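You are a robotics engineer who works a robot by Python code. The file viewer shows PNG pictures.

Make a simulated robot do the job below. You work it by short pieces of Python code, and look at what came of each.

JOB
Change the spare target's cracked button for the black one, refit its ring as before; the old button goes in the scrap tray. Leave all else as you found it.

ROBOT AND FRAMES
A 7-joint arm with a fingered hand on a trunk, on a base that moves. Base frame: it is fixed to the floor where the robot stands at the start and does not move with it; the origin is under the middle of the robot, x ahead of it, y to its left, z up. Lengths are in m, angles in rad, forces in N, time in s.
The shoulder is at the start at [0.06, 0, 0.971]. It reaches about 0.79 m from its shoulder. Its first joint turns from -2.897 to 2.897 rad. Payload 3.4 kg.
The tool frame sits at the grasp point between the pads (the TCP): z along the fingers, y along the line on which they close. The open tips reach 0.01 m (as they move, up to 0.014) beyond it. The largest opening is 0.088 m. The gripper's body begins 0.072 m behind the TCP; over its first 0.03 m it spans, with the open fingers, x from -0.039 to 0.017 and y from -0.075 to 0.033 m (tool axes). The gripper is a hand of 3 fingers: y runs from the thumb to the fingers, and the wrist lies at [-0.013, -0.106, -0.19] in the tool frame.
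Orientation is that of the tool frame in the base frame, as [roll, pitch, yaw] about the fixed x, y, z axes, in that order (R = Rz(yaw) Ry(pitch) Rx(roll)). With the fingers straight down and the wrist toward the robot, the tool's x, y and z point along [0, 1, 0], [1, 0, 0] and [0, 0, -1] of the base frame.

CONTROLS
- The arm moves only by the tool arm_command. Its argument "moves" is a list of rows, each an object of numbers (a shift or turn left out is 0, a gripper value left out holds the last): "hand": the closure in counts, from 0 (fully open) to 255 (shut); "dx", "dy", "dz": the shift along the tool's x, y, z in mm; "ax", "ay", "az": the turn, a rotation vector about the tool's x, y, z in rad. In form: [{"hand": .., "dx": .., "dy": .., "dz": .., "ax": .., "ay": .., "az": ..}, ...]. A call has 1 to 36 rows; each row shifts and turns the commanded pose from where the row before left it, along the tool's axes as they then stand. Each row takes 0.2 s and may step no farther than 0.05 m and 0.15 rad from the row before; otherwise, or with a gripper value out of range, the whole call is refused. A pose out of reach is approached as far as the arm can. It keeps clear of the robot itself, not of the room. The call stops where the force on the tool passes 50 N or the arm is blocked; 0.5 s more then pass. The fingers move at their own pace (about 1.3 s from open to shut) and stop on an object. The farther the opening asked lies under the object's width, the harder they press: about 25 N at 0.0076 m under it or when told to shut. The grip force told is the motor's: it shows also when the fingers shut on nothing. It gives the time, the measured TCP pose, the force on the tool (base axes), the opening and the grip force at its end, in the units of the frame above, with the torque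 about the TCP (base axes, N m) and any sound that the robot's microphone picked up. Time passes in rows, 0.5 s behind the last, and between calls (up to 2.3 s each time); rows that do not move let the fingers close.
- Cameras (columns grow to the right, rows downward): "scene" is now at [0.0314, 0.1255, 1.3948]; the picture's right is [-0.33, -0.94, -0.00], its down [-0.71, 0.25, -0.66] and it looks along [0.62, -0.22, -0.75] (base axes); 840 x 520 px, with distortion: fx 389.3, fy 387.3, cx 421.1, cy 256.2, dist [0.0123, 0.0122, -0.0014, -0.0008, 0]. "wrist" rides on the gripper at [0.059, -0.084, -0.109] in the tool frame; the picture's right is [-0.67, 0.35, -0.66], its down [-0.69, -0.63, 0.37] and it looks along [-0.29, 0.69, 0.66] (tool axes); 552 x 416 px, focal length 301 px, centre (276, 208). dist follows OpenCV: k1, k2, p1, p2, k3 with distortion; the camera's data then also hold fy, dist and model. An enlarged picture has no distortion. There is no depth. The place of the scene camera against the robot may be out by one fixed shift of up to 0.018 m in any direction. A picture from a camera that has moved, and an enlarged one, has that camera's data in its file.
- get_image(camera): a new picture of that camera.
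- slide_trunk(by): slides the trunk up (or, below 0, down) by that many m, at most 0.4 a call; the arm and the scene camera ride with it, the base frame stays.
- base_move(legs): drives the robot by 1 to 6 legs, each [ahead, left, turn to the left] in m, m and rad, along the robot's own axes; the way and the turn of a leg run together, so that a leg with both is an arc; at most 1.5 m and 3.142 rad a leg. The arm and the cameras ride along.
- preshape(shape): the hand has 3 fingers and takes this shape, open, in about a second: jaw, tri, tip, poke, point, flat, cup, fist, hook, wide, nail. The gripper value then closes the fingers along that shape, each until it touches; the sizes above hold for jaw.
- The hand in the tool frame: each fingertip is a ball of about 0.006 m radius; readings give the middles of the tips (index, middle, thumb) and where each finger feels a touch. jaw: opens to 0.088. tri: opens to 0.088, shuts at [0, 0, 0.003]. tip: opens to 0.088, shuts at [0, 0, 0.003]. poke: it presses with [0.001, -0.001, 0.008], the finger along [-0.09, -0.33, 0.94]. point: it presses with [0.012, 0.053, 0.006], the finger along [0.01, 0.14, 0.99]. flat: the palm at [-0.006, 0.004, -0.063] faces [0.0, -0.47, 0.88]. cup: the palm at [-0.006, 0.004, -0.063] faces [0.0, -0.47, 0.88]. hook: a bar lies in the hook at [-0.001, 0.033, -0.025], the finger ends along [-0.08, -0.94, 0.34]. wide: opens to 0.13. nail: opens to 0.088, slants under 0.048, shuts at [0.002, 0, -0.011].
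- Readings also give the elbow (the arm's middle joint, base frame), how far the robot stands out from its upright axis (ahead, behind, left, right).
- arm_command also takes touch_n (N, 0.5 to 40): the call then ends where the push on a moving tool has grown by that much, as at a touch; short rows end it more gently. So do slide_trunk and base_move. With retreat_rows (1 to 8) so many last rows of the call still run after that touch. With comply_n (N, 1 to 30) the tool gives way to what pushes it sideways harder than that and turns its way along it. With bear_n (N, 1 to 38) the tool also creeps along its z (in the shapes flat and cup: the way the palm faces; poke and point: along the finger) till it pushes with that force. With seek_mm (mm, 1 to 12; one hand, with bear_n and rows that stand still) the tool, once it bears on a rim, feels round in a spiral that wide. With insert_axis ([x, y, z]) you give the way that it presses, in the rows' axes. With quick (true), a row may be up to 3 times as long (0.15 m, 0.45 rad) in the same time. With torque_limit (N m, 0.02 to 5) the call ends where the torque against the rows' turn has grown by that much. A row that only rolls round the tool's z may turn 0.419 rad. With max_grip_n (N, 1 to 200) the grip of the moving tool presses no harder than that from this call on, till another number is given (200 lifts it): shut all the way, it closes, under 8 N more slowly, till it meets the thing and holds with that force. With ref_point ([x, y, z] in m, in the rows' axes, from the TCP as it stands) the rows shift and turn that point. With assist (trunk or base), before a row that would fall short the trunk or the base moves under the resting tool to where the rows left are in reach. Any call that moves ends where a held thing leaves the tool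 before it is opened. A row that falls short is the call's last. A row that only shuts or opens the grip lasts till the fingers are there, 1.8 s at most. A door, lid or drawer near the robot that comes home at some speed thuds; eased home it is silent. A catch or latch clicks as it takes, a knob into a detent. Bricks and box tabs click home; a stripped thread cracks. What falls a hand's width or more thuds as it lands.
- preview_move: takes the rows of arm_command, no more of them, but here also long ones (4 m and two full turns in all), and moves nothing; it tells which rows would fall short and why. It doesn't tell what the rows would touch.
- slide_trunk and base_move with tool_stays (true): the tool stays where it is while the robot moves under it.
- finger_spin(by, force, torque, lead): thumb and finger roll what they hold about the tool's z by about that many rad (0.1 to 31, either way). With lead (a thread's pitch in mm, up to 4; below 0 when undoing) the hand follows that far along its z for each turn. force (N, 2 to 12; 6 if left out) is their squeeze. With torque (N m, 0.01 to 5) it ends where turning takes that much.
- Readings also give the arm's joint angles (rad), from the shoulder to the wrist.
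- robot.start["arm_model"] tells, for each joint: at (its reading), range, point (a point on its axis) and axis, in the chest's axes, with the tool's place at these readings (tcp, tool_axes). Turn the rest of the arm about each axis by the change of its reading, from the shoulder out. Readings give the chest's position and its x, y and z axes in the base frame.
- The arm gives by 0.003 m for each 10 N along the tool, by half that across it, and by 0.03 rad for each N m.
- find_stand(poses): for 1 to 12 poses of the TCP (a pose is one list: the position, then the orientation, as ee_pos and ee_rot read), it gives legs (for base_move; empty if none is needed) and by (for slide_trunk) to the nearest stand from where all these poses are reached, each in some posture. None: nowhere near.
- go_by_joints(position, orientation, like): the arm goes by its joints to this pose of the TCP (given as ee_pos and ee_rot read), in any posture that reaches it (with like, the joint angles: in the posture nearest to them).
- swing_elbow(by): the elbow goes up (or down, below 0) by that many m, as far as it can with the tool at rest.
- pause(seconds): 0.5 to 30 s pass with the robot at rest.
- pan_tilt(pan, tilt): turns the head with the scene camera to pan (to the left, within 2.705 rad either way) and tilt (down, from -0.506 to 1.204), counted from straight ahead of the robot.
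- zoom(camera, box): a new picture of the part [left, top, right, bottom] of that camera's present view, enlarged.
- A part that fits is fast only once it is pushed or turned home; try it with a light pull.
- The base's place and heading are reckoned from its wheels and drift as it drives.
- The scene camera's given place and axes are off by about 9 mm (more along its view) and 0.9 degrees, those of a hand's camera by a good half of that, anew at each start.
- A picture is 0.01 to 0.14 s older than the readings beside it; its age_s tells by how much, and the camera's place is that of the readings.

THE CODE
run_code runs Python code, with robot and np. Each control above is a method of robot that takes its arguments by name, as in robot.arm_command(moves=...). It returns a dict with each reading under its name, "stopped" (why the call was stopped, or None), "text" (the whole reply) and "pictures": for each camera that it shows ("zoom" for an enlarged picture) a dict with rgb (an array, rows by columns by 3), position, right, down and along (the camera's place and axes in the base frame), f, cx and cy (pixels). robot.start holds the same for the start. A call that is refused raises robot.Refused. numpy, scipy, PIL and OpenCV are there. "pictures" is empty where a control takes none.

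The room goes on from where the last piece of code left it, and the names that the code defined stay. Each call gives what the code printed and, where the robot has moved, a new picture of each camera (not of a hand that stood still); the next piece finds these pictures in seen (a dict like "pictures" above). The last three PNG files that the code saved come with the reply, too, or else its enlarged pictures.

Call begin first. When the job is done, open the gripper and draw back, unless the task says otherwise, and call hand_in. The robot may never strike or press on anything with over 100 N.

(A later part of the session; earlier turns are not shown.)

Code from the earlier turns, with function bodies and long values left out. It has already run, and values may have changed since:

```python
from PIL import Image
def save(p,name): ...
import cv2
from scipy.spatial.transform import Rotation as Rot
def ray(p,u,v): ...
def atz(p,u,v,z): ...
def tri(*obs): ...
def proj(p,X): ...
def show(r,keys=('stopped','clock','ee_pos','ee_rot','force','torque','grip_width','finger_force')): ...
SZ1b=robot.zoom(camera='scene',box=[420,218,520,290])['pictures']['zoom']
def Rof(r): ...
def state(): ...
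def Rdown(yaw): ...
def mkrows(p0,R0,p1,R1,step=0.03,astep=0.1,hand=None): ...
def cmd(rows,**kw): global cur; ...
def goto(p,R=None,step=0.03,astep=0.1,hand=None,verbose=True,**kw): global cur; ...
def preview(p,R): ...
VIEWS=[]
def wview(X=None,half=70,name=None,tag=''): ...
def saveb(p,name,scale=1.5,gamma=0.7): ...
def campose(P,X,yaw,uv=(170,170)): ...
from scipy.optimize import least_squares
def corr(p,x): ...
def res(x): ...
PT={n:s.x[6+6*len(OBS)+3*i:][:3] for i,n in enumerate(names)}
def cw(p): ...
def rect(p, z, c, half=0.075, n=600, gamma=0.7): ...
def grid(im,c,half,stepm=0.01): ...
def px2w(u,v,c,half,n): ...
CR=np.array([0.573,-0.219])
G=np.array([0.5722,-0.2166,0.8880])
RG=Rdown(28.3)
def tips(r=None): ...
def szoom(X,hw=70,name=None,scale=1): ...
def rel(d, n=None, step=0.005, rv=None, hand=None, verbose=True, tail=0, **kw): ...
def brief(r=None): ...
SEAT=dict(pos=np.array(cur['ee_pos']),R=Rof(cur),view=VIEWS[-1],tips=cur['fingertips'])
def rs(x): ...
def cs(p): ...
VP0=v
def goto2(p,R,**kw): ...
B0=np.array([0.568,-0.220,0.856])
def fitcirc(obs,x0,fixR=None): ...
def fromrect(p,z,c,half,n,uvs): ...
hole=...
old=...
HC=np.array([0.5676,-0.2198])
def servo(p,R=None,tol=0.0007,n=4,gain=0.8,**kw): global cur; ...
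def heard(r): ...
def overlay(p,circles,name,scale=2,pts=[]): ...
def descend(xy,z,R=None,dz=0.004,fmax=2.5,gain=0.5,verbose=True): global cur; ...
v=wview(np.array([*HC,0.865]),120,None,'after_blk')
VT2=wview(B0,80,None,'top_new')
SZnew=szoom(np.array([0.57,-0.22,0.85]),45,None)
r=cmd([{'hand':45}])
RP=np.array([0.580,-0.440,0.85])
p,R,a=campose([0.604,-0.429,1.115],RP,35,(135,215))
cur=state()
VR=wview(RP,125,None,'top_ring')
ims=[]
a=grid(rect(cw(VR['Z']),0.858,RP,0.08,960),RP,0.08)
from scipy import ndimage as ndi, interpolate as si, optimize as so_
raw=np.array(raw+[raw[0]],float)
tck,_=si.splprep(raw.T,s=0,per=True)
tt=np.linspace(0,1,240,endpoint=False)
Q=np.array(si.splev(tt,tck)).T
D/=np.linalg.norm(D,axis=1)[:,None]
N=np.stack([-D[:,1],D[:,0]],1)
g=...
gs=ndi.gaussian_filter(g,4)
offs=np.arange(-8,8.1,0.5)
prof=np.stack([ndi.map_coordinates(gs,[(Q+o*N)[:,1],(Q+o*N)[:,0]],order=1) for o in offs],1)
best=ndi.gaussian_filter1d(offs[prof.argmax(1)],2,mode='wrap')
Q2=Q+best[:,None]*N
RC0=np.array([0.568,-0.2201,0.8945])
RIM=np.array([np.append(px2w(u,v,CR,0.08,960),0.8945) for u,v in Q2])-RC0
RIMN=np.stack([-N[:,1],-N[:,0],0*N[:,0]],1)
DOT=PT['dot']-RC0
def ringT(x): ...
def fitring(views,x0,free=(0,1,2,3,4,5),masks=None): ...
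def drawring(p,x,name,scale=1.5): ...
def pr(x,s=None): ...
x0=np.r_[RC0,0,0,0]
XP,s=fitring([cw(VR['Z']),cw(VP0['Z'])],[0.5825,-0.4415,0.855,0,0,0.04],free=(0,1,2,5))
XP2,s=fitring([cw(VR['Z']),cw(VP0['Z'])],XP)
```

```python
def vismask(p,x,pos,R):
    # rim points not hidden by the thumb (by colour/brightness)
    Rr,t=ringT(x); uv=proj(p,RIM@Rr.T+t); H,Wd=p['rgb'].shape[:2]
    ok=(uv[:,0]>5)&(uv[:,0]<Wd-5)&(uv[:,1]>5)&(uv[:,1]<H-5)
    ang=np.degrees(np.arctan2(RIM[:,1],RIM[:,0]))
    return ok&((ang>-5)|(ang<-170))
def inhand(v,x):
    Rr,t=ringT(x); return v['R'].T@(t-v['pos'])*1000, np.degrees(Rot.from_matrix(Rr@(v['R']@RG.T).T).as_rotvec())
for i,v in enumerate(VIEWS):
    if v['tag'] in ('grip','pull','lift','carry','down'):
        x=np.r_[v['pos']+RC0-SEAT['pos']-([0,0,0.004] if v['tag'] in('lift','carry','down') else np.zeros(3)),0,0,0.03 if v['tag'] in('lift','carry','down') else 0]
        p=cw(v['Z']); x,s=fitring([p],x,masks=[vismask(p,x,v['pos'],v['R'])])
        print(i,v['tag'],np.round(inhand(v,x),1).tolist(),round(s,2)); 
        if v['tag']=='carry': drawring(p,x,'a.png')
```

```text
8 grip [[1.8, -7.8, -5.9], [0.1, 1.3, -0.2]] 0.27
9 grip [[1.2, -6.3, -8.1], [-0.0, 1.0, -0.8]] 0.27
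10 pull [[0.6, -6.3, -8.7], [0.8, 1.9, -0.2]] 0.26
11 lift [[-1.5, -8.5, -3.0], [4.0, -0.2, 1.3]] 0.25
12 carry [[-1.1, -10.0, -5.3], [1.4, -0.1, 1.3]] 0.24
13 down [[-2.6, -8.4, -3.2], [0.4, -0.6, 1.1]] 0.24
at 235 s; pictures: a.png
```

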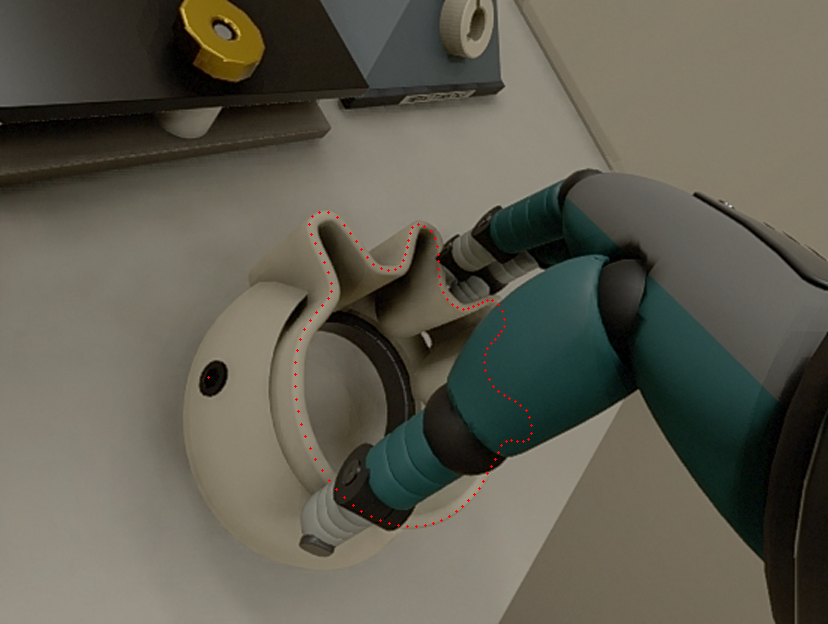

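```python
dy=2.85; RG2=Rdown(28.3+dy)
Rz=Rot.from_euler('z',dy,degrees=True).as_matrix()
G2=XP[:3]+Rz@(G-RC0)-0.0015*RG2[:,1]; G2[2]=0.8548-0.0065
print(G2)
goto(G2+[0,0,0.11],RG2); goto(G2+[0,0,0.03],RG2,step=0.015)
servo(G2+[0,0,0.025],RG2,touch_n=4,n=3)
print(cur['fingertips'])
v=wview(XP[:3],150,None,'hover_r2'); p=cw(v['Z'])
x,s=fitring([p,cw(VR['Z'])],XP,free=(0,1,2,5),masks=[vismask(p,XP,0,0),None]); pr(x,s)
ok=descend(G2[:2],G2[2],dz=0.008,fmax=3.5)
servo(G2,RG2,touch_n=4,n=3,gain=0.6,tol=0.001)
v=wview(XP[:3],150,'a.png','pre_r2')
Z=szoom(XP[:3],60,'b.png')
```

```text
[ 0.5821 -0.4401  0.8483]
-> None pos [0.582, -0.4405, 0.9596] err [-0.1 -0.4  1.3] rot [-0.03 -0.39 -0.26] F [-0.3, 0.3, 0.1] w 0.1058 0.0
-> None pos [0.5819, -0.4412, 0.8789] err [-0.2 -1.1  0.6] rot [0.18 0.15 0.32] F [-0.3, -0.7, -0.7] w 0.1058 0.1
servo 2 [0.5827, -0.4395, 0.8731] err [ 0.6  0.6 -0.2] F [0.11, 0.32, 0.26]
[[0.0053, 0.0591, -0.0026], [-0.0085, 0.0596, -0.0023], [0.0008, -0.0599, -0.0036]]
pos [ 0.5791 -0.4431  0.8545] rot deg [0.   0.   2.58] 0.8135282888465241
[0.5811, -0.4403, 0.8666] [-1.  -0.2] [-0.09, -0.43, -0.34] [0.0, -0.01, -0.01] [] 
[0.5824, -0.4408, 0.858] [ 0.3 -0.7] [0.01, 0.03, -0.29] [0.01, 0.02, -0.02] [] 
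[0.5813, -0.4393, 0.8503] [-0.8  0.8] [-0.14, 0.17, 0.17] [0.03, 0.0, -0.01] [] 
[0.5826, -0.4409, 0.8492] [ 0.5 -0.8] [-0.18, -0.04, -0.19] [0.01, -0.01, -0.02] [] 
[0.5819, -0.4402, 0.8458] [-0.2 -0.1] [0.04, -0.09, -0.27] [-0.03, 0.04, 0.0] [] 
servo 1 [0.5822, -0.4402, 0.8485] err [ 0.1 -0.1  0.2] F [-0.22, 0.12, 0.0]
at 249 s; pictures: scene, wrist, a.png, b.png
```

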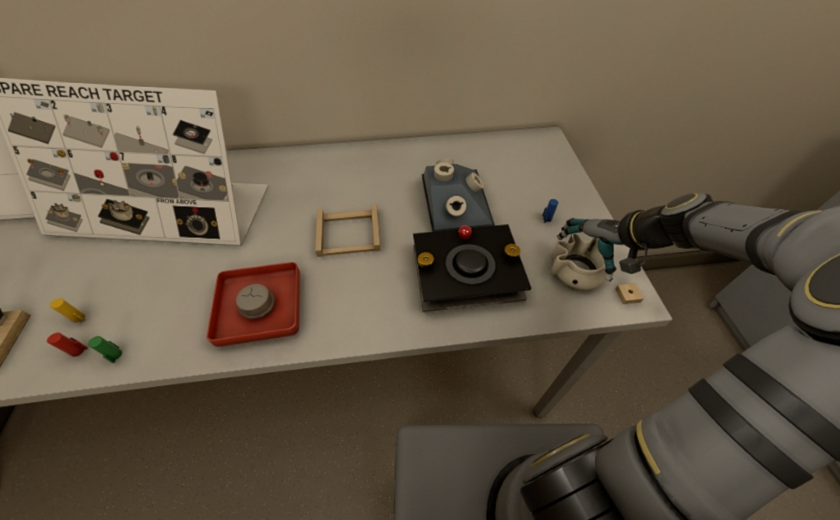

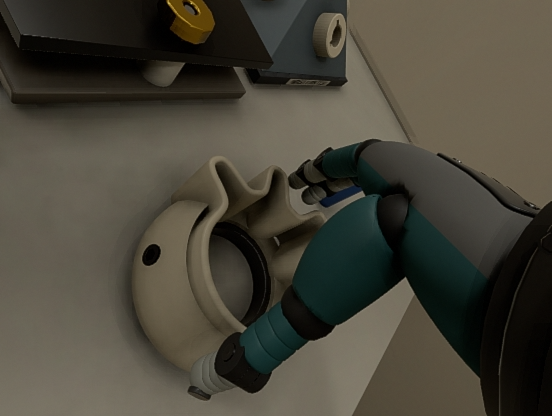

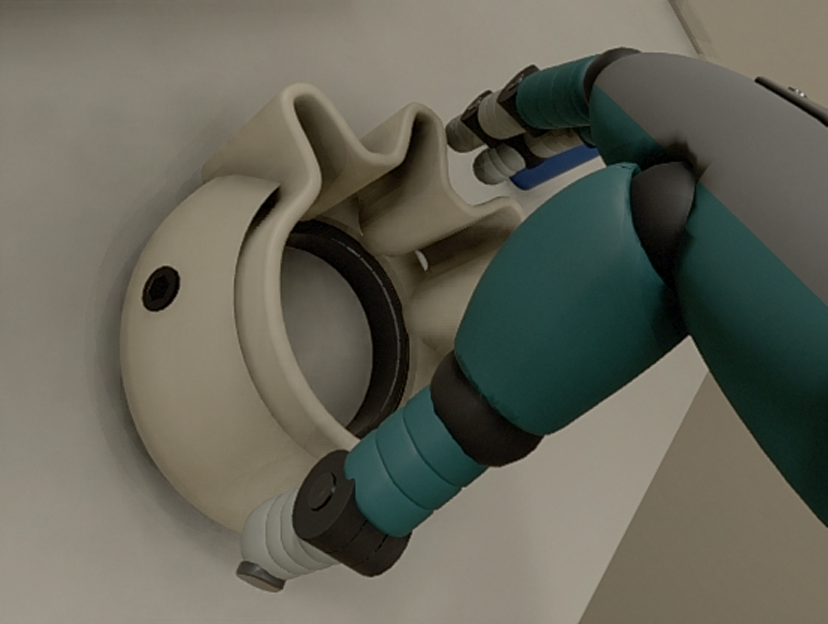

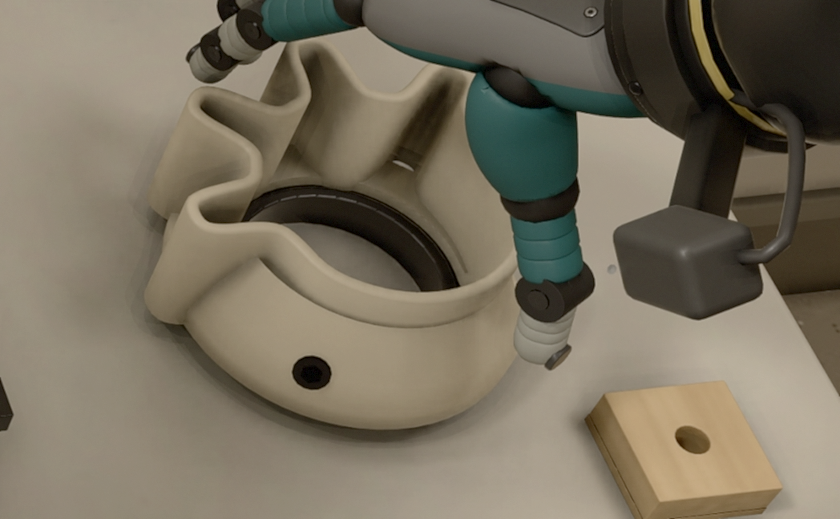

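```python
r=cmd([{'hand':68}],max_grip_n=6); brief()
r=cmd([{'hand':255},{'hand':255}],max_grip_n=6); brief()
r=cmd([{'hand':255}]*4,max_grip_n=12); brief()
r=rel([0,0,0.008],step=0.002,tail=2); brief()
r=rel([0,0,0.015],step=0.003,tail=2); 
cur=robot.pause(seconds=2); brief()
def measure(xg,names=('a.png','b.png'),hw=60):
    v=wview(xg[:3]-[0,0,0.01],140,None,'meas'); pw=cw(v['Z'])
    ps=cs(szoom(xg[:3]-[0,0,0.015],hw))
    ang=np.degrees(np.arctan2(RIM[:,1],RIM[:,0]))
    x,s=fitring([pw,ps],xg,masks=[vismask(pw,xg,0,0),(ang>35)|(ang<-170)])
    pr(x,s); print('in hand',np.round(inhand(v,x),1).tolist())
    if names: drawring(pw,x,names[0]); drawring(ps,x,names[1],1.2)
    return x,v
xg=XP.copy(); xg[:3]+=np.array(cur['ee_pos'])-G2
x,v=measure(xg)
```

```text
{'stopped': None, 'ee_pos': [0.5821, -0.4403, 0.8485], 'ee_rot': [-3.139, -0.004, 2.111], 'force': [0.1, -0.5, -0.5], 'mean force': [-0.12, -0.2, -0.11], 'torque': [-0.02, 0.01, -0.02], 'grip_width': 0.0928, 'finger_force': 0.1, 'fingertips': [[0.0047, 0.0543, 0.0008], [-0.0089, 0.0549, 0.0019], [-0.0006, -0.0541, 0.0]]}
{'stopped': None, 'ee_pos': [0.5821, -0.4403, 0.8489], 'ee_rot': [-3.139, -0.004, 2.111], 'force': [0.2, 0.6, 1.2], 'mean force': [-0.16, 0.09, 0.98], 'torque': [-0.01, 0.07, 0.04], 'grip_width': 0.0843, 'finger_force': 6.2, 'fingertips': [[0.0048, 0.0479, 0.0018], [-0.009, 0.0462, 0.0034], [-0.0001, -0.0486, 0.002]], 'touch': [[0.0078, 0.0444, -0.0053], [-0.0102, 0.0424, 0.0027], [0.0007, -0.0411, -0.0058]]}
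{'stopped': None, 'ee_pos': [0.5826, -0.4394, 0.85], 'ee_rot': [3.141, -0.006, 2.111], 'force': [0.2, 0.1, 3.5], 'mean force': [0.68, 0.12, 2.17], 'torque': [0.12, -0.13, 0.01], 'grip_width': 0.0803, 'finger_force': 12.1, 'fingertips': [[0.0052, 0.0471, 0.0025], [-0.0097, 0.0448, 0.0038], [-0.0001, -0.0486, 0.002]], 'touch': [[0.0054, 0.0426, -0.0053], [-0.0091, 0.0412, 0.0031], [0.0004, -0.0426, -0.0054]]}
rel None pos [0.5815, -0.4394, 0.8573] moved [-1.1  0.   7.3] rot [-3.139, -0.004, 2.111] F [-0.4, -0.5, -0.8] T [-0.01, 0.0, 0.04] w 0.082 12.3
{'stopped': None, 'ee_pos': [0.5815, -0.4394, 0.8573], 'ee_rot': [-3.139, -0.004, 2.111], 'force': [-0.4, -0.5, -0.8], 'mean force': [0.12, 0.04, -0.64], 'torque': [-0.01, 0.0, 0.04], 'grip_width': 0.082, 'finger_force': 12.3, 'fingertips': [[0.005, 0.0456, 0.0027], [-0.0084, 0.0443, 0.0031], [-0.0007, -0.0482, 0.0019]], 'touch': [[0.0062, 0.0414, -0.0039], [-0.009, 0.0415, 0.003], [-0.0008, -0.0419, -0.0054]]}
rel None pos [0.5826, -0.44, 0.8708] moved [ 1.1 -0.6 13.5] rot [-3.139, -0.004, 2.111] F [0.6, 0.7, -0.4] T [0.03, -0.02, 0.04] w 0.0794 12.2
{'stopped': None, 'ee_pos': [0.5824, -0.4399, 0.871], 'ee_rot': [-3.139, -0.004, 2.111], 'force': [-0.1, -0.2, -0.9], 'mean force': [-0.15, -0.01, -0.51], 'torque': [0.02, 0.02, -0.02], 'grip_width': 0.0791, 'finger_force': 11.9, 'fingertips': [[0.0054, 0.0456, 0.0036], [-0.0084, 0.0443, 0.0031], [0.0001, -0.0475, 0.0015]], 'touch': [[0.0049, 0.041, -0.0044], [-0.0096, 0.0409, 0.0037], [-0.0005, -0.0419, -0.0059]]}
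pos [ 0.5791 -0.4429  0.8769] rot deg [-4.28  0.99  3.09] 0.43423909231988794
in hand [[-0.9, -4.4, -5.9], [-4.4, 0.6, 0.4]]
at 258 s; pictures: scene, wrist, a.png, b.png
```

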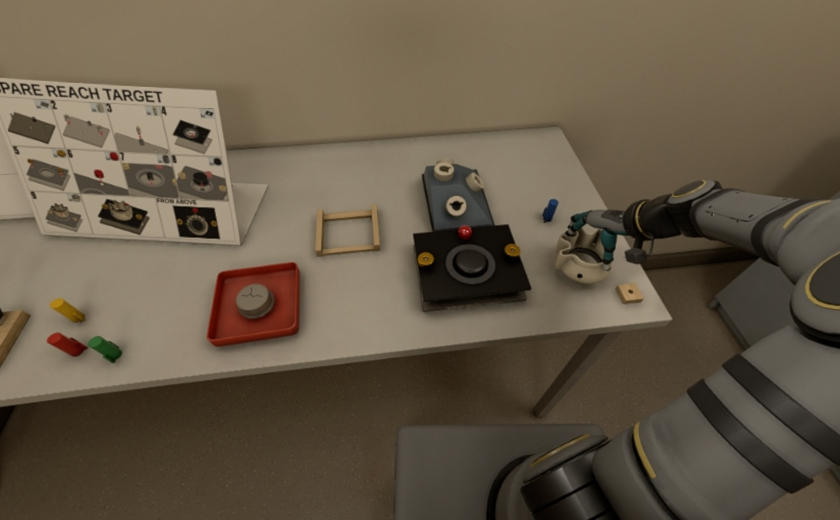

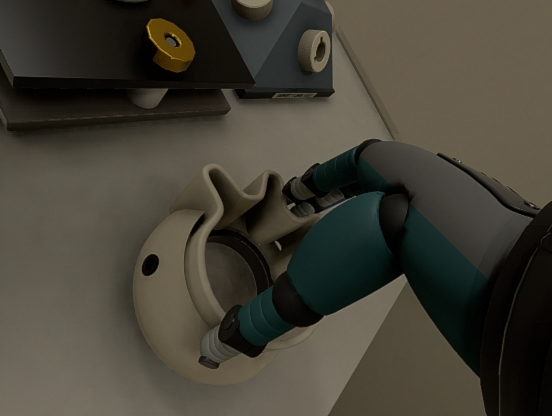

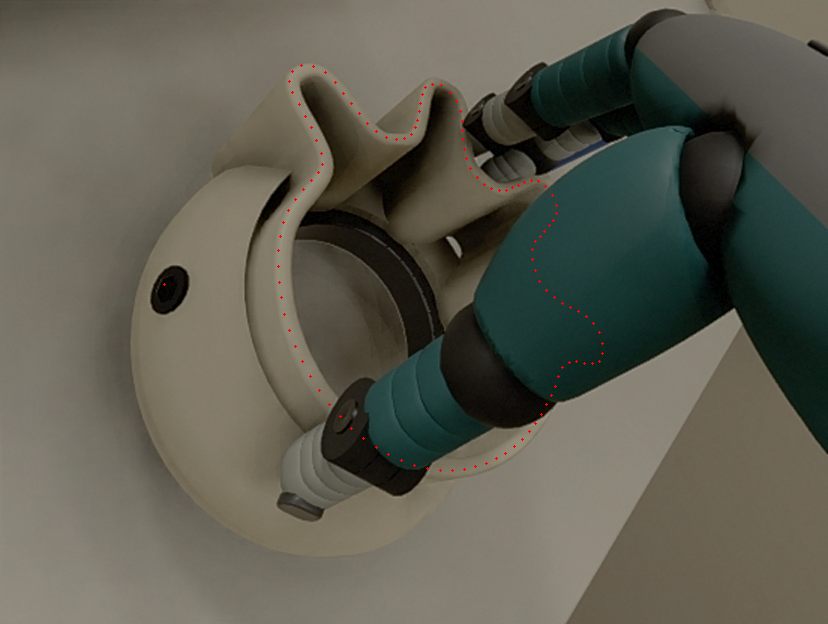

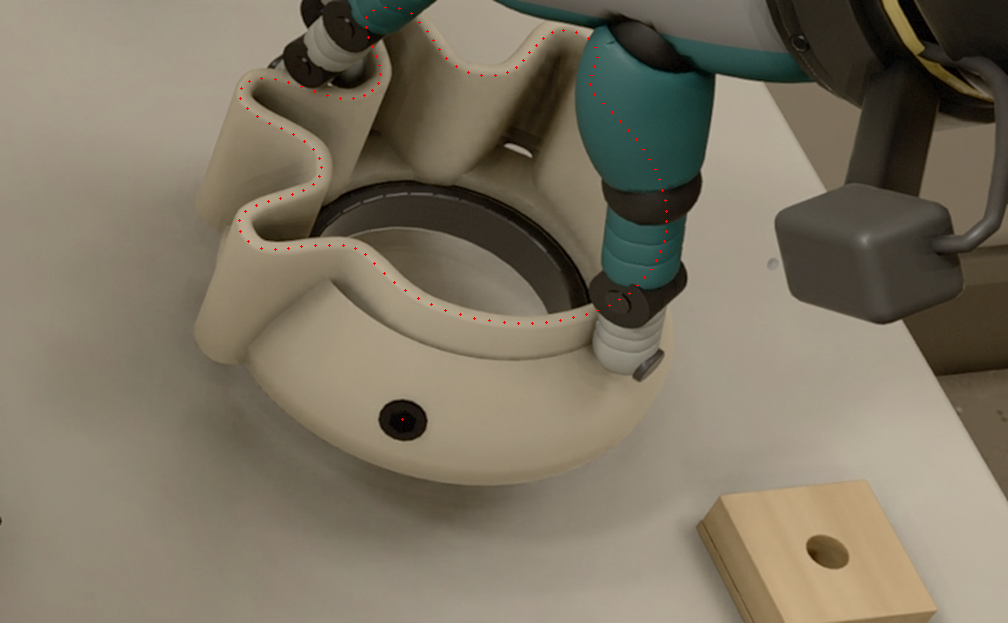

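```python
def finddot(p,x):
    R,t=ringT(x); u,v=proj(p,R@DOT+t)[0]; s=p['f']/np.linalg.norm(t-p['position'])/1000
    g=cv2.cvtColor(p['rgb'],cv2.COLOR_RGB2GRAY).astype(float); h=int(9*s)
    u0,v0=max(0,int(u)-h),max(0,int(v)-h); w=g[v0:int(v)+h,u0:int(u)+h]
    th=(np.percentile(w,70)+np.percentile(w,3))/2
    lab,n=ndi.label(ndi.binary_fill_holes(w<th))
    if n==0: return None
    cs_=ndi.center_of_mass(lab>0,lab,range(1,n+1)); sz=ndi.sum(lab>0,lab,range(1,n+1))
    k=np.argmin([np.hypot(c[1]+u0-u,c[0]+v0-v)+(1e3 if a<10*s*s else 0) for c,a in zip(cs_,sz)])
    return np.array([cs_[k][1]+u0,cs_[k][0]+v0])
def ridgefit(views,x,masks,iters=3):
    x=np.array(x,float)
    for it in range(iters):
        R,t=ringT(x); data=[]
        for p,m in zip(views,masks):
            s=p['f']/np.linalg.norm(t-p['position'])/1000
            g=ndi.gaussian_filter(cv2.cvtColor(p['rgb'],cv2.COLOR_RGB2GRAY).astype(float),0.5*s)
            uv=proj(p,RIM@R.T+t); tg=np.roll(uv,-1,0)-np.roll(uv,1,0); tg/=np.linalg.norm(tg,axis=1)[:,None]; nn=np.stack([-tg[:,1],tg[:,0]],1)
            offs=np.linspace(-2,2,33)*s
            prof=np.stack([ndi.map_coordinates(g,[(uv+o*nn)[:,1],(uv+o*nn)[:,0]],order=1,mode='nearest') for o in offs],1)
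            k=prof.argmax(1); ok=m&(k>0)&(k<32)
            data.append((p,ok,(uv+offs[k][:,None]*nn)[ok],nn[ok],s,finddot(p,x)))
        def rs(y):
            R,t=ringT(y); out=[]
            for p,ok,q,nn,s,d in data:
                out.append(((proj(p,RIM[ok]@R.T+t)-q)*nn).sum(1)/s)
                if d is not None: out.append((proj(p,R@DOT+t)[0]-d)/s*3)
            return np.concatenate(out)
        sol=least_squares(rs,x,x_scale=[1e-3]*3+[2e-2]*3,loss='soft_l1',f_scale=0.5); x=sol.x
    return x,float(np.sqrt(np.mean(sol.fun**2)))
ang=np.degrees(np.arctan2(RIM[:,1],RIM[:,0]))
MS=(ang>35)|(ang<-170)
def measure(xg,names=('a.png','b.png'),hw=65):
    v=wview(xg[:3]-[0,0,0.015],150,None,'meas'); pw=cw(v['Z'])
    ps=cs(szoom(xg[:3]-[0,0,0.02],hw)); v['S']=ps
    M=[vismask(pw,xg,0,0),MS]
    x,s=fitring([pw,ps],xg,masks=M)
    x,s=ridgefit([pw,ps],x,M)
    pr(x,s); R,t=ringT(x); print('spigot bottom',t+R@[0,0,-0.052],'in hand',np.round(inhand(v,x),1).tolist())
    if names: drawring(pw,x,names[0]); drawring(ps,x,names[1],1.2)
    return x,v
# check the bias of this fit on the as-found ring, with the same kind of views
pw=cw([V for V in VIEWS if V['tag']=='pre'][0]['Z']); x0=np.r_[RC0,0,0,0]
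XREF,s=ridgefit([pw,cs(SZ1b)],x0,[vismask(pw,x0,0,0),MS]); pr(XREF,s)
x,s=ridgefit([cw(v['Z'])],x,[vismask(cw(v['Z']),x,0,0)]); pr(x,s)
def carried(x,p0,R0,p1,R1):
    R,t=ringT(x); dR=R1@R0.T
    return np.r_[p1+dR@(t-p0),Rot.from_matrix(dR@R).as_rotvec()]
def toolfor(x,p0,R0,xt):
    R,t=ringT(x); Rt,tt=ringT(xt); dR=Rt@R.T
    return tt+dR@(p0-t),dR@R0
x,v=measure(x,None)
r=rel([0,0,0.085],step=0.008,tail=1); brief()
pt,Rt=toolfor(x,v['pos'],v['R'],np.r_[RC0+[0,0,0.06],0,0,0]); print(pt,preview(pt,Rt))
goto(pt,Rt,step=0.012); cur=robot.pause(seconds=1); brief()
x,v=measure(carried(x,v['pos'],v['R'],np.array(cur['ee_pos']),Rof(cur)))
```

```text
pos [ 0.5665 -0.2202  0.8975] rot deg [-0.5   1.13 -0.46] 0.34512295406548177
pos [ 0.5796 -0.4433  0.8768] rot deg [-4.28  0.08  3.39] 0.5262883322603018
pos [ 0.5796 -0.4434  0.8767] rot deg [-4.06  0.2   3.38] 0.4233220986821109
spigot bottom [ 0.5796 -0.4471  0.8248] in hand [[-1.5, -4.2, -5.7], [-4.2, -0.1, 0.7]]
rel None pos [0.5823, -0.4399, 0.9568] moved [-0.1  0.  85.8] rot [-3.139, -0.004, 2.111] F [0.3, 0.3, -1.2] T [-0.02, -0.04, -0.04] w 0.0794 11.6
{'stopped': None, 'ee_pos': [0.5823, -0.4399, 0.9568], 'ee_rot': [-3.139, -0.004, 2.111], 'force': [0.3, 0.3, -1.2], 'torque': [-0.02, -0.04, -0.04], 'grip_width': 0.0794, 'finger_force': 11.6, 'fingertips': [[0.0036, 0.0455, 0.0022], [-0.0084, 0.0443, 0.0031], [0.0001, -0.0475, 0.0015]], 'touch': [[0.0048, 0.0405, -0.003], [-0.0109, 0.0403, 0.0034], [0.0005, -0.0427, -0.005]]}
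[ 0.571  -0.2164  0.9491] every row is in reach
fingertips at the last pose, as now bent (base frame): [[0.608, -0.191, 0.948], [0.613, -0.204, 0.947], [0.527, -0.239, 0.945]]
-> None pos [0.5688, -0.2159, 0.9478] err [-2.2  0.5 -1.3] rot [ 0.08 -0.18  0.31] F [-0.1, -0.2, -1.6] w 0.0794 12.2
{'stopped': None, 'ee_pos': [0.5689, -0.2161, 0.9477], 'ee_rot': [3.103, -0.064, 2.059], 'force': [0.2, 0.5, -0.9], 'mean force': [0.01, 0.06, -0.6], 'torque': [0.03, -0.01, -0.02], 'grip_width': 0.0794, 'finger_force': 12.0, 'fingertips': [[0.0046, 0.0462, 0.0029], [-0.0104, 0.0439, 0.003], [-0.0017, -0.0482, 0.0024]], 'touch': [[0.0049, 0.0415, -0.0036], [-0.0097, 0.04, 0.0026], [-0.0006, -0.0427, -0.0044]]}
pos [ 0.5657 -0.2201  0.9524] rot deg [-0.57 -0.82  1.04] 0.5205330132644759
spigot bottom [ 0.5665 -0.2206  0.9004] in hand [[-1.7, -4.5, -5.0], [-4.9, -0.6, 1.4]]
at 266 s; pictures: scene, wrist, a.png, b.png
```

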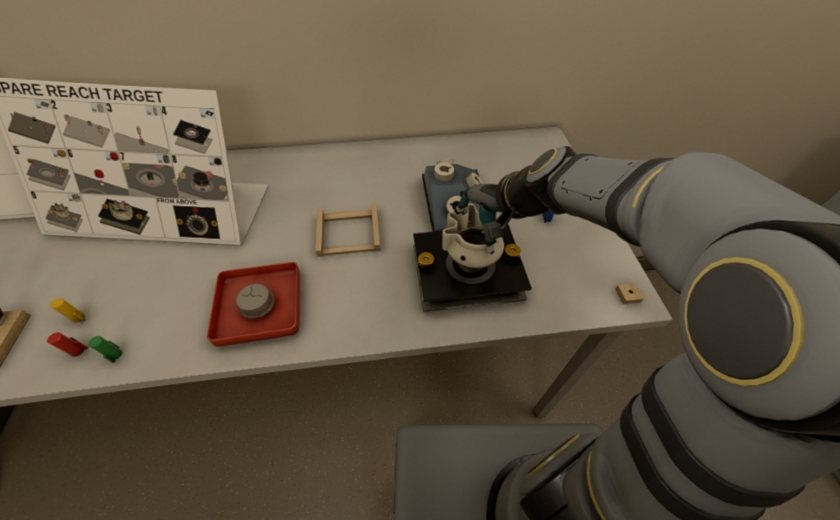

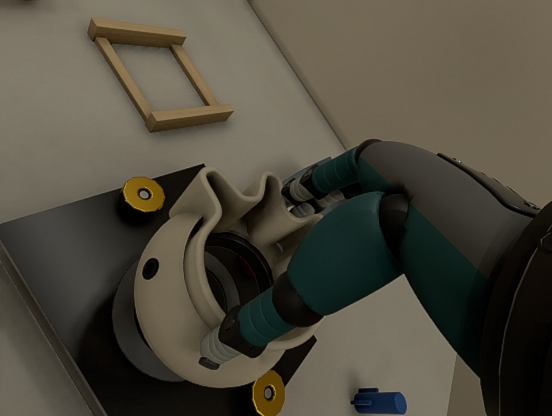

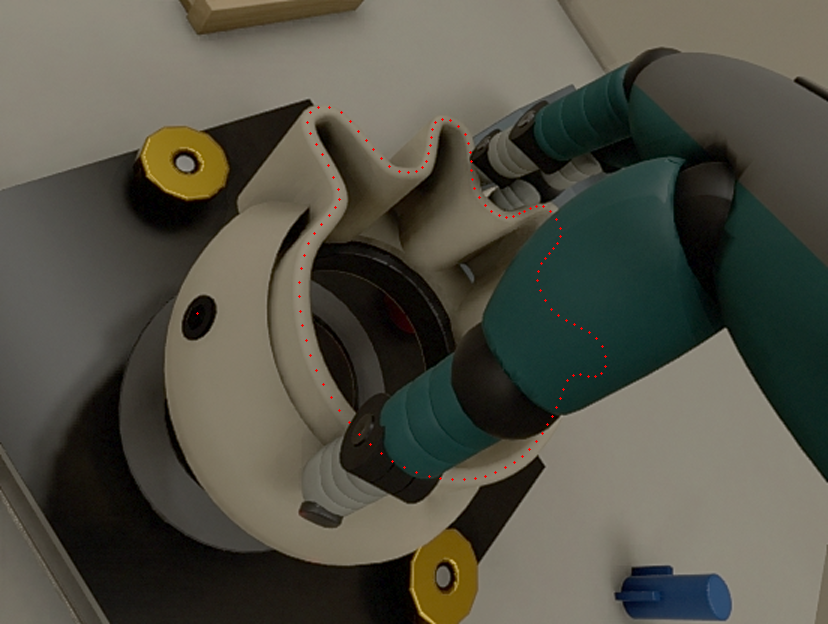

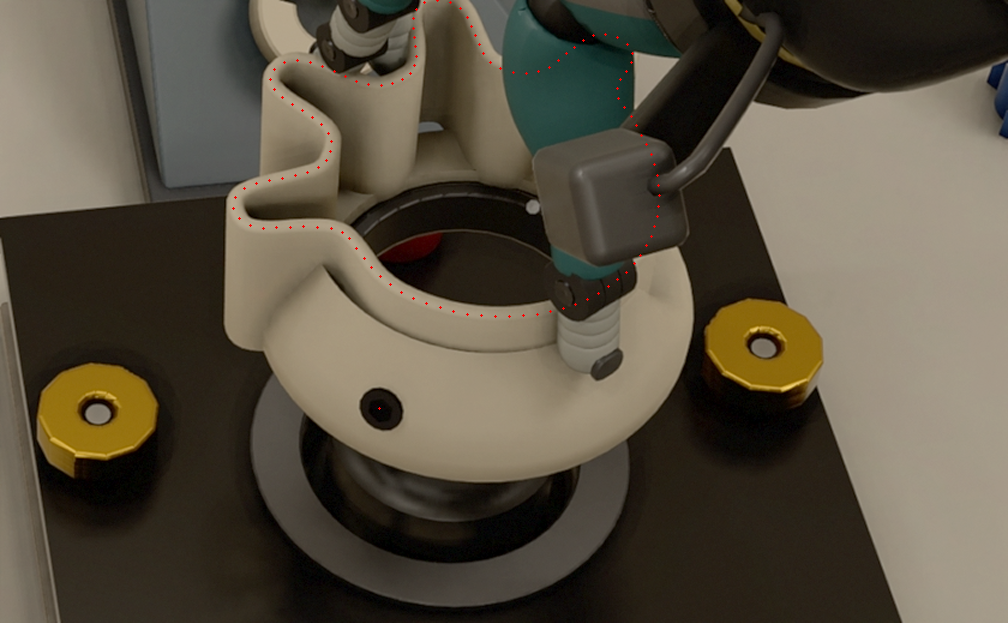

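```python
xt=np.r_[0.5672,-0.2202,0.925,np.radians([-0.25,0.5,-0.2])]
pt,Rt=toolfor(x,v['pos'],v['R'],xt)
r=goto(pt,Rt,step=0.004,touch_n=3)
servo(pt,Rt,touch_n=3,n=4,gain=0.6,tol=0.0008)
cur=robot.pause(seconds=0.5); brief()
x,v=measure(carried(x,v['pos'],v['R'],np.array(cur['ee_pos']),Rof(cur)))
for n in ('nutL','nutR'): print(n,(proj(cw(v['Z']),PT[n])[0]+0.5)*1.5-0.5,(proj(v['S'],PT[n])[0]+0.5)*1.2-0.5)
```

```text
-> None pos [0.572, -0.2159, 0.9208] err [1.7 0.4 0.5] rot [ 0.07 -0.34  0.15] F [-1.2, 0.2, -0.3] w 0.0794 12.4
servo 2 [0.571, -0.2163, 0.9201] err [ 0.7 -0.  -0.2] F [-0.13, 0.19, -0.52]
{'stopped': None, 'ee_pos': [0.571, -0.2163, 0.92], 'ee_rot': [3.123, -0.081, 2.038], 'force': [-0.8, -0.5, -0.8], 'mean force': [-0.13, -0.02, -0.34], 'torque': [-0.01, -0.02, -0.01], 'grip_width': 0.0791, 'finger_force': 12.2, 'fingertips': [[0.0046, 0.0462, 0.0029], [-0.0098, 0.044, 0.004], [0.0001, -0.0498, 0.0017]], 'touch': [[0.0044, 0.0394, -0.0026], [-0.0095, 0.0402, 0.003], [0.0009, -0.0424, -0.0064]]}
pos [ 0.5668 -0.2206  0.9254] rot deg [-2.72 -0.08 -0.61] 0.4274951891621432
spigot bottom [ 0.5668 -0.223   0.8734] in hand [[-1.5, -5.6, -5.6], [-7.3, -1.2, 1.0]]
nutL [208.3249 124.8737] [104.4335 343.5269]
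nutR [501.1745 569.3799] [770.4899 277.2813]
at 270 s; pictures: scene, wrist, a.png, b.png
```

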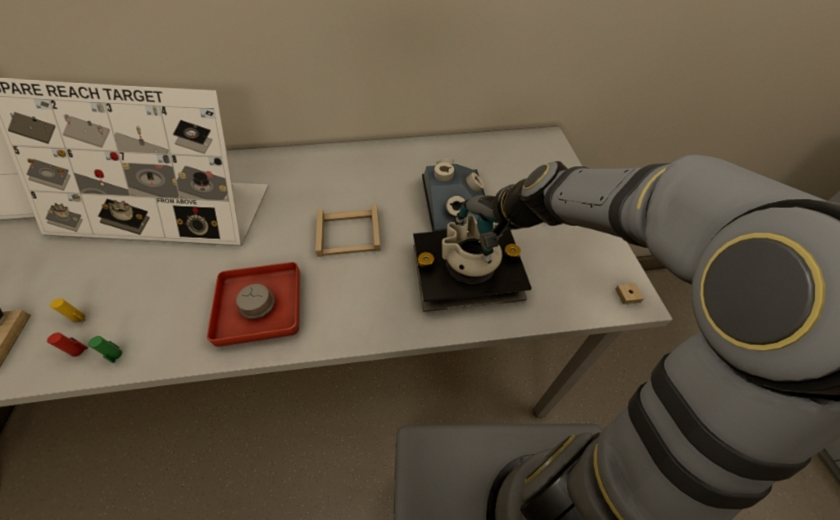

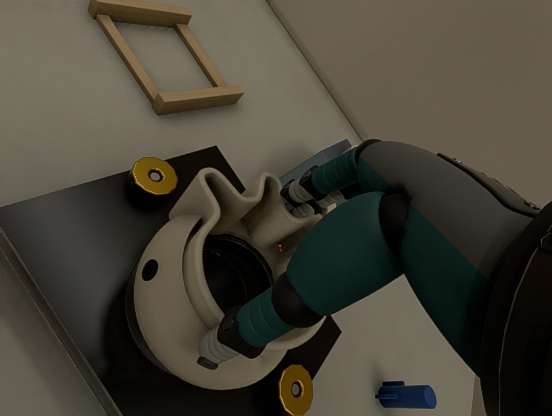

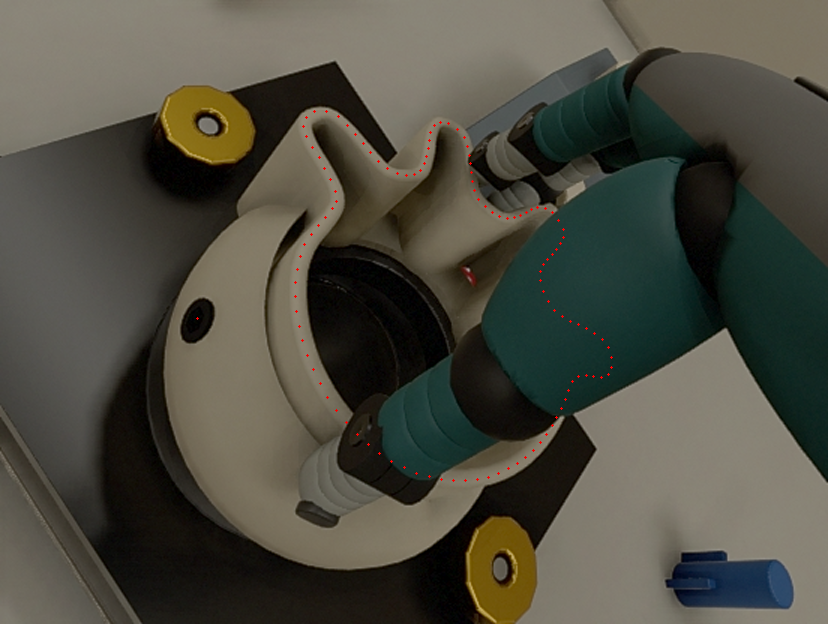

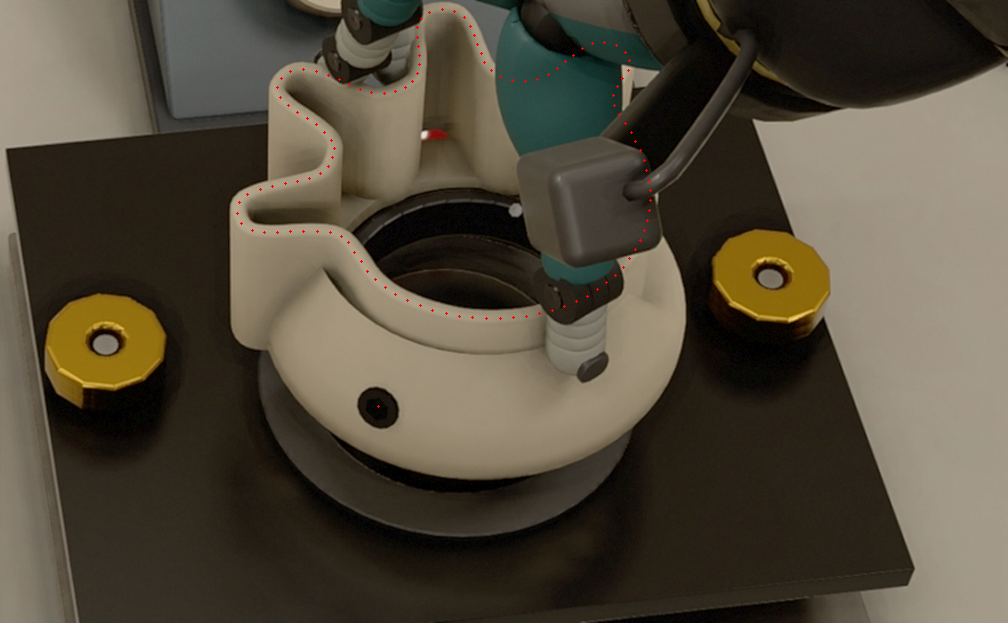

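```python
xt=np.r_[0.5675,-0.2198,0.920,np.radians([-0.6,0.1,-0.3])]
pt,Rt=toolfor(x,v['pos'],v['R'],xt)
servo(pt,Rt,touch_n=3,n=5,gain=0.7,tol=0.0008)
cur=robot.pause(seconds=0.5); brief()
x,v=measure(carried(x,v['pos'],v['R'],np.array(cur['ee_pos']),Rof(cur)))
```

```text
servo 4 [0.5719, -0.2141, 0.9143] err [ 0.2  1.2 -0.5] F [0.55, -0.08, -0.44]
{'stopped': None, 'ee_pos': [0.5719, -0.2141, 0.9143], 'ee_rot': [3.109, -0.121, 2.046], 'force': [0.0, 0.0, -0.2], 'mean force': [0.36, 0.19, -0.77], 'torque': [-0.04, 0.06, 0.02], 'grip_width': 0.079, 'finger_force': 12.5, 'fingertips': [[0.0046, 0.0462, 0.0029], [-0.0095, 0.0442, 0.0045], [-0.0001, -0.048, 0.0019]], 'touch': [[0.0047, 0.0396, -0.0032], [-0.0087, 0.0407, 0.0037], [0.0004, -0.0427, -0.0058]]}
pos [ 0.5679 -0.2189  0.9193] rot deg [1.19 0.66 0.23] 0.4822005241541281
spigot bottom [ 0.5673 -0.2178  0.8673] in hand [[-1.8, -5.5, -5.5], [-5.8, -1.0, 1.4]]
at 274 s; pictures: scene, wrist, a.png, b.png
```

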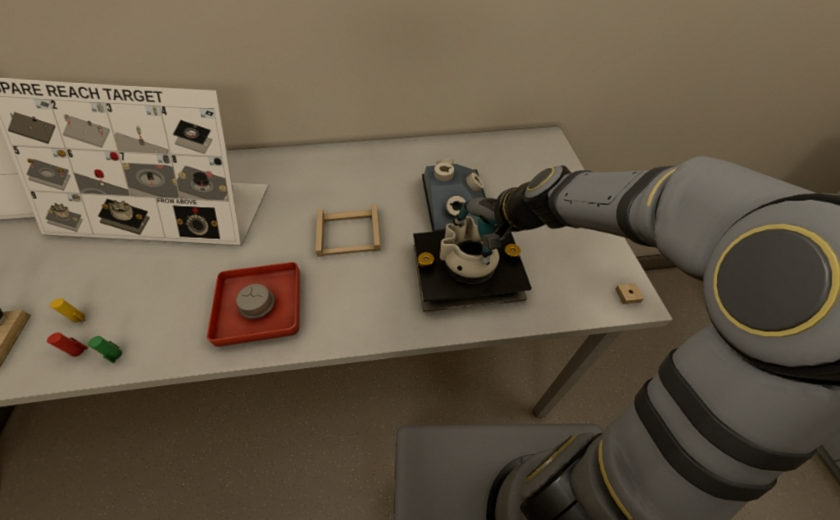

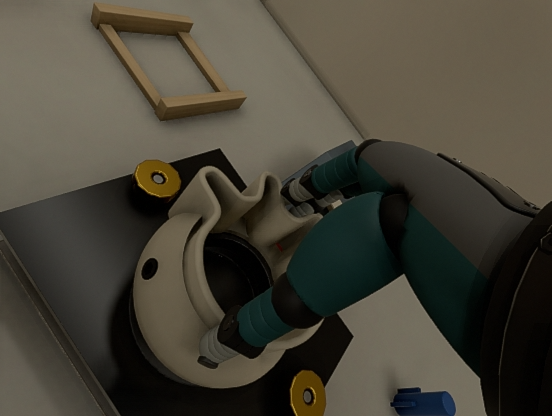

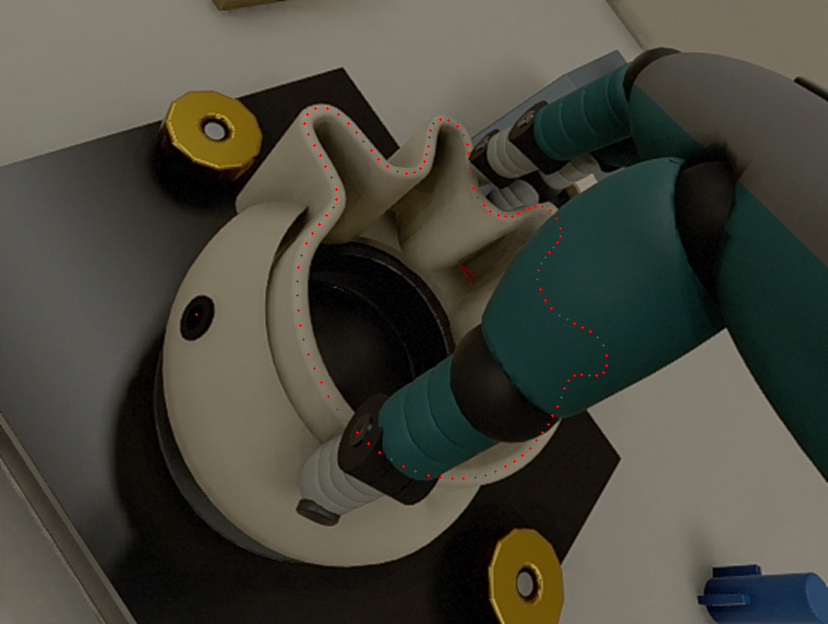

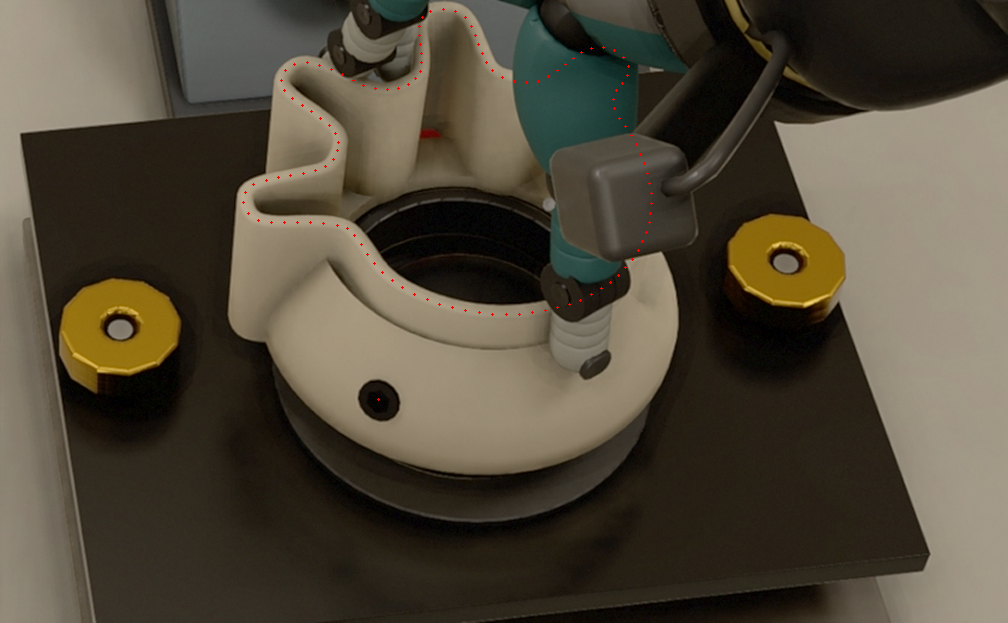

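```python
xt=np.r_[0.5678,-0.2201,0.9185,np.radians([0.2,0.3,-0.1])]
pt,Rt=toolfor(x,v['pos'],v['R'],xt)
servo(pt,Rt,touch_n=3,n=4,gain=0.7,tol=0.0007)
XY=pt[:2].copy()
ok=descend(XY,0.9025,dz=0.0025,fmax=2.0,gain=0.4)
cur=robot.pause(seconds=0.5); brief()
x,v=measure(carried(x,v['pos'],v['R'],np.array(cur['ee_pos']),Rof(cur)))
```

```text
servo 2 [0.5722, -0.2151, 0.9134] err [ 0.4  0.4 -0. ] F [-0.09, 0.02, -0.4]
[0.5709, -0.2154, 0.9107] [-0.9  0.1] [-0.51, 0.19, -0.32] [0.0, 0.0, 0.05] [] 
[0.574, -0.2162, 0.9094] [ 2.2 -0.7] [-0.25, 0.19, -0.67] [0.04, 0.0, -0.02] [] 
[0.572, -0.2161, 0.9069] [ 0.2 -0.6] [0.0, -0.09, -0.77] [0.01, -0.03, 0.01] [] 
[0.5726, -0.2161, 0.9044] [ 0.8 -0.6] [-0.24, 0.13, -0.33] [0.0, 0.0, 0.03] [] 
[0.5706, -0.2151, 0.9017] [-1.2  0.4] [-0.52, -0.12, -0.54] [0.02, 0.01, 0.01] [] 
{'stopped': None, 'ee_pos': [0.5706, -0.2152, 0.9017], 'ee_rot': [3.113, -0.108, 2.038], 'force': [-0.5, -1.0, 0.3], 'mean force': [-0.33, -0.04, -0.54], 'torque': [-0.01, 0.02, -0.03], 'grip_width': 0.0789, 'finger_force': 11.9, 'fingertips': [[0.0046, 0.0462, 0.0029], [-0.0095, 0.0442, 0.0045], [-0.0001, -0.048, 0.0019]], 'touch': [[0.0049, 0.0397, -0.0028], [-0.0094, 0.0407, 0.003], [0.0006, -0.043, -0.0056]]}
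pos [ 0.5677 -0.2189  0.9071] rot deg [ 0.01  0.65 -0.19] 0.4480810981817201
spigot bottom [ 0.5671 -0.2189  0.8551] in hand [[-1.4, -4.1, -5.7], [-6.2, -0.7, 1.5]]
at 282 s; pictures: scene, wrist, a.png, b.png
```

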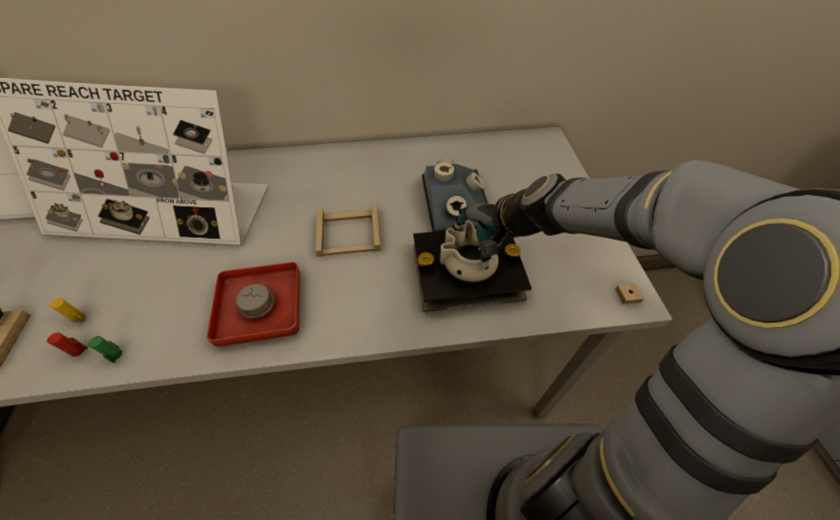

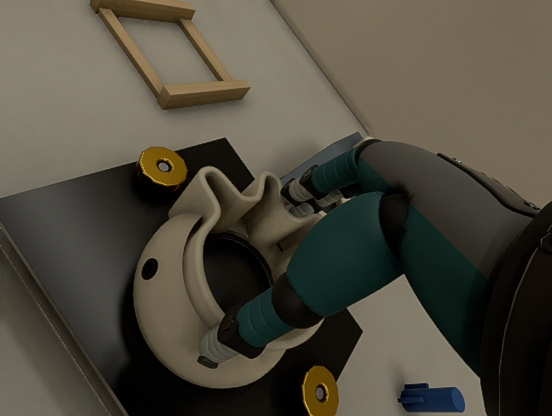

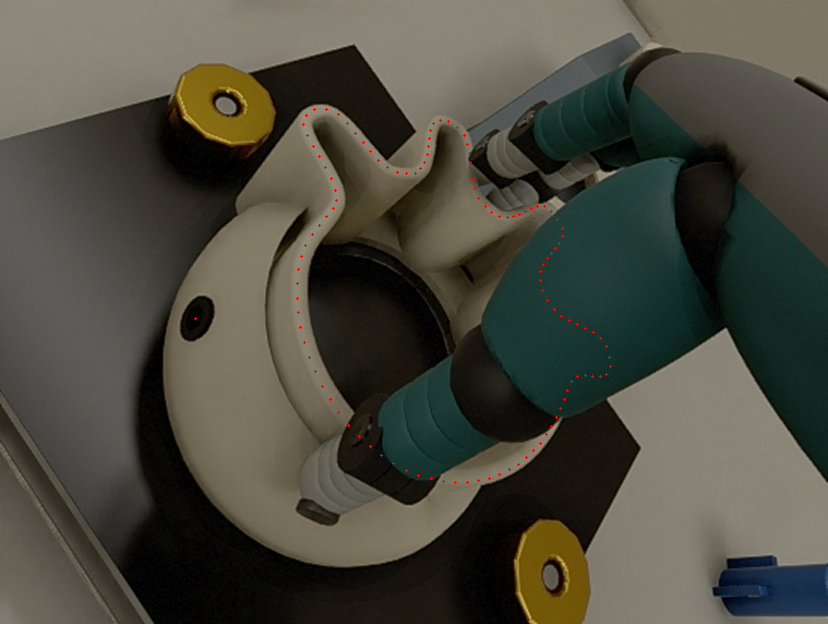

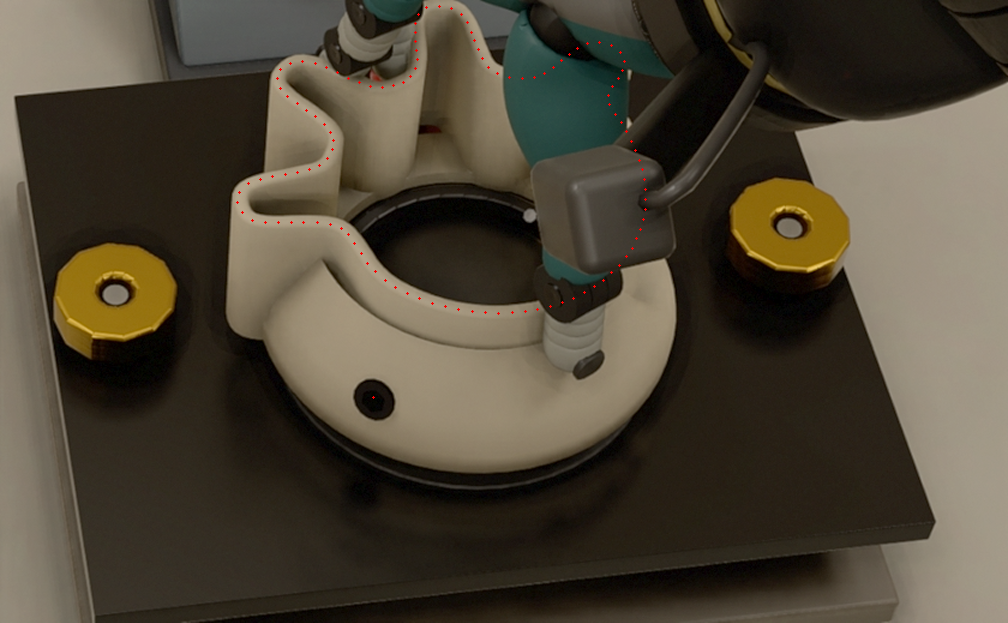

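```python
XY=np.array([0.5712,-0.2162])
ok=descend(XY,0.889,dz=0.002,fmax=3.0,gain=0.4)
cur=robot.pause(seconds=0.5); brief()
x,v=measure(carried(x,v['pos'],v['R'],np.array(cur['ee_pos']),Rof(cur)))
```

```text
[0.5719, -0.2151, 0.8993] [0.7 1.1] [-0.91, -0.76, 0.1] [0.0, 0.04, 0.02] [] 
[0.5719, -0.2151, 0.8983] [0.7 1.1] [-0.24, -0.05, 2.25] [0.0, -0.07, 0.02] [] 
[0.5717, -0.2151, 0.8979] [0.5 1.1] [-0.88, -0.38, 5.22] [0.03, -0.12, 0.0] [] 
{'stopped': None, 'ee_pos': [0.5717, -0.2151, 0.8979], 'ee_rot': [3.108, -0.107, 2.036], 'force': [-0.6, 0.9, 4.7], 'mean force': [-0.8, -0.39, 5.19], 'torque': [0.07, -0.12, -0.01], 'grip_width': 0.0789, 'finger_force': 11.9, 'fingertips': [[0.0046, 0.0462, 0.0029], [-0.0095, 0.0442, 0.0045], [-0.0001, -0.048, 0.0019]], 'touch': [[0.0057, 0.04, -0.003], [-0.0091, 0.0402, 0.0025], [0.0001, -0.0425, -0.0064]]}
pos [ 0.5663 -0.2198  0.9042] rot deg [-0.54  0.4  -0.63] 0.5635670537842264
spigot bottom [ 0.566  -0.2203  0.8522] in hand [[-1.1, -6.7, -6.7], [-6.9, -0.7, 1.1]]
at 285 s; pictures: scene, wrist, a.png, b.png
```

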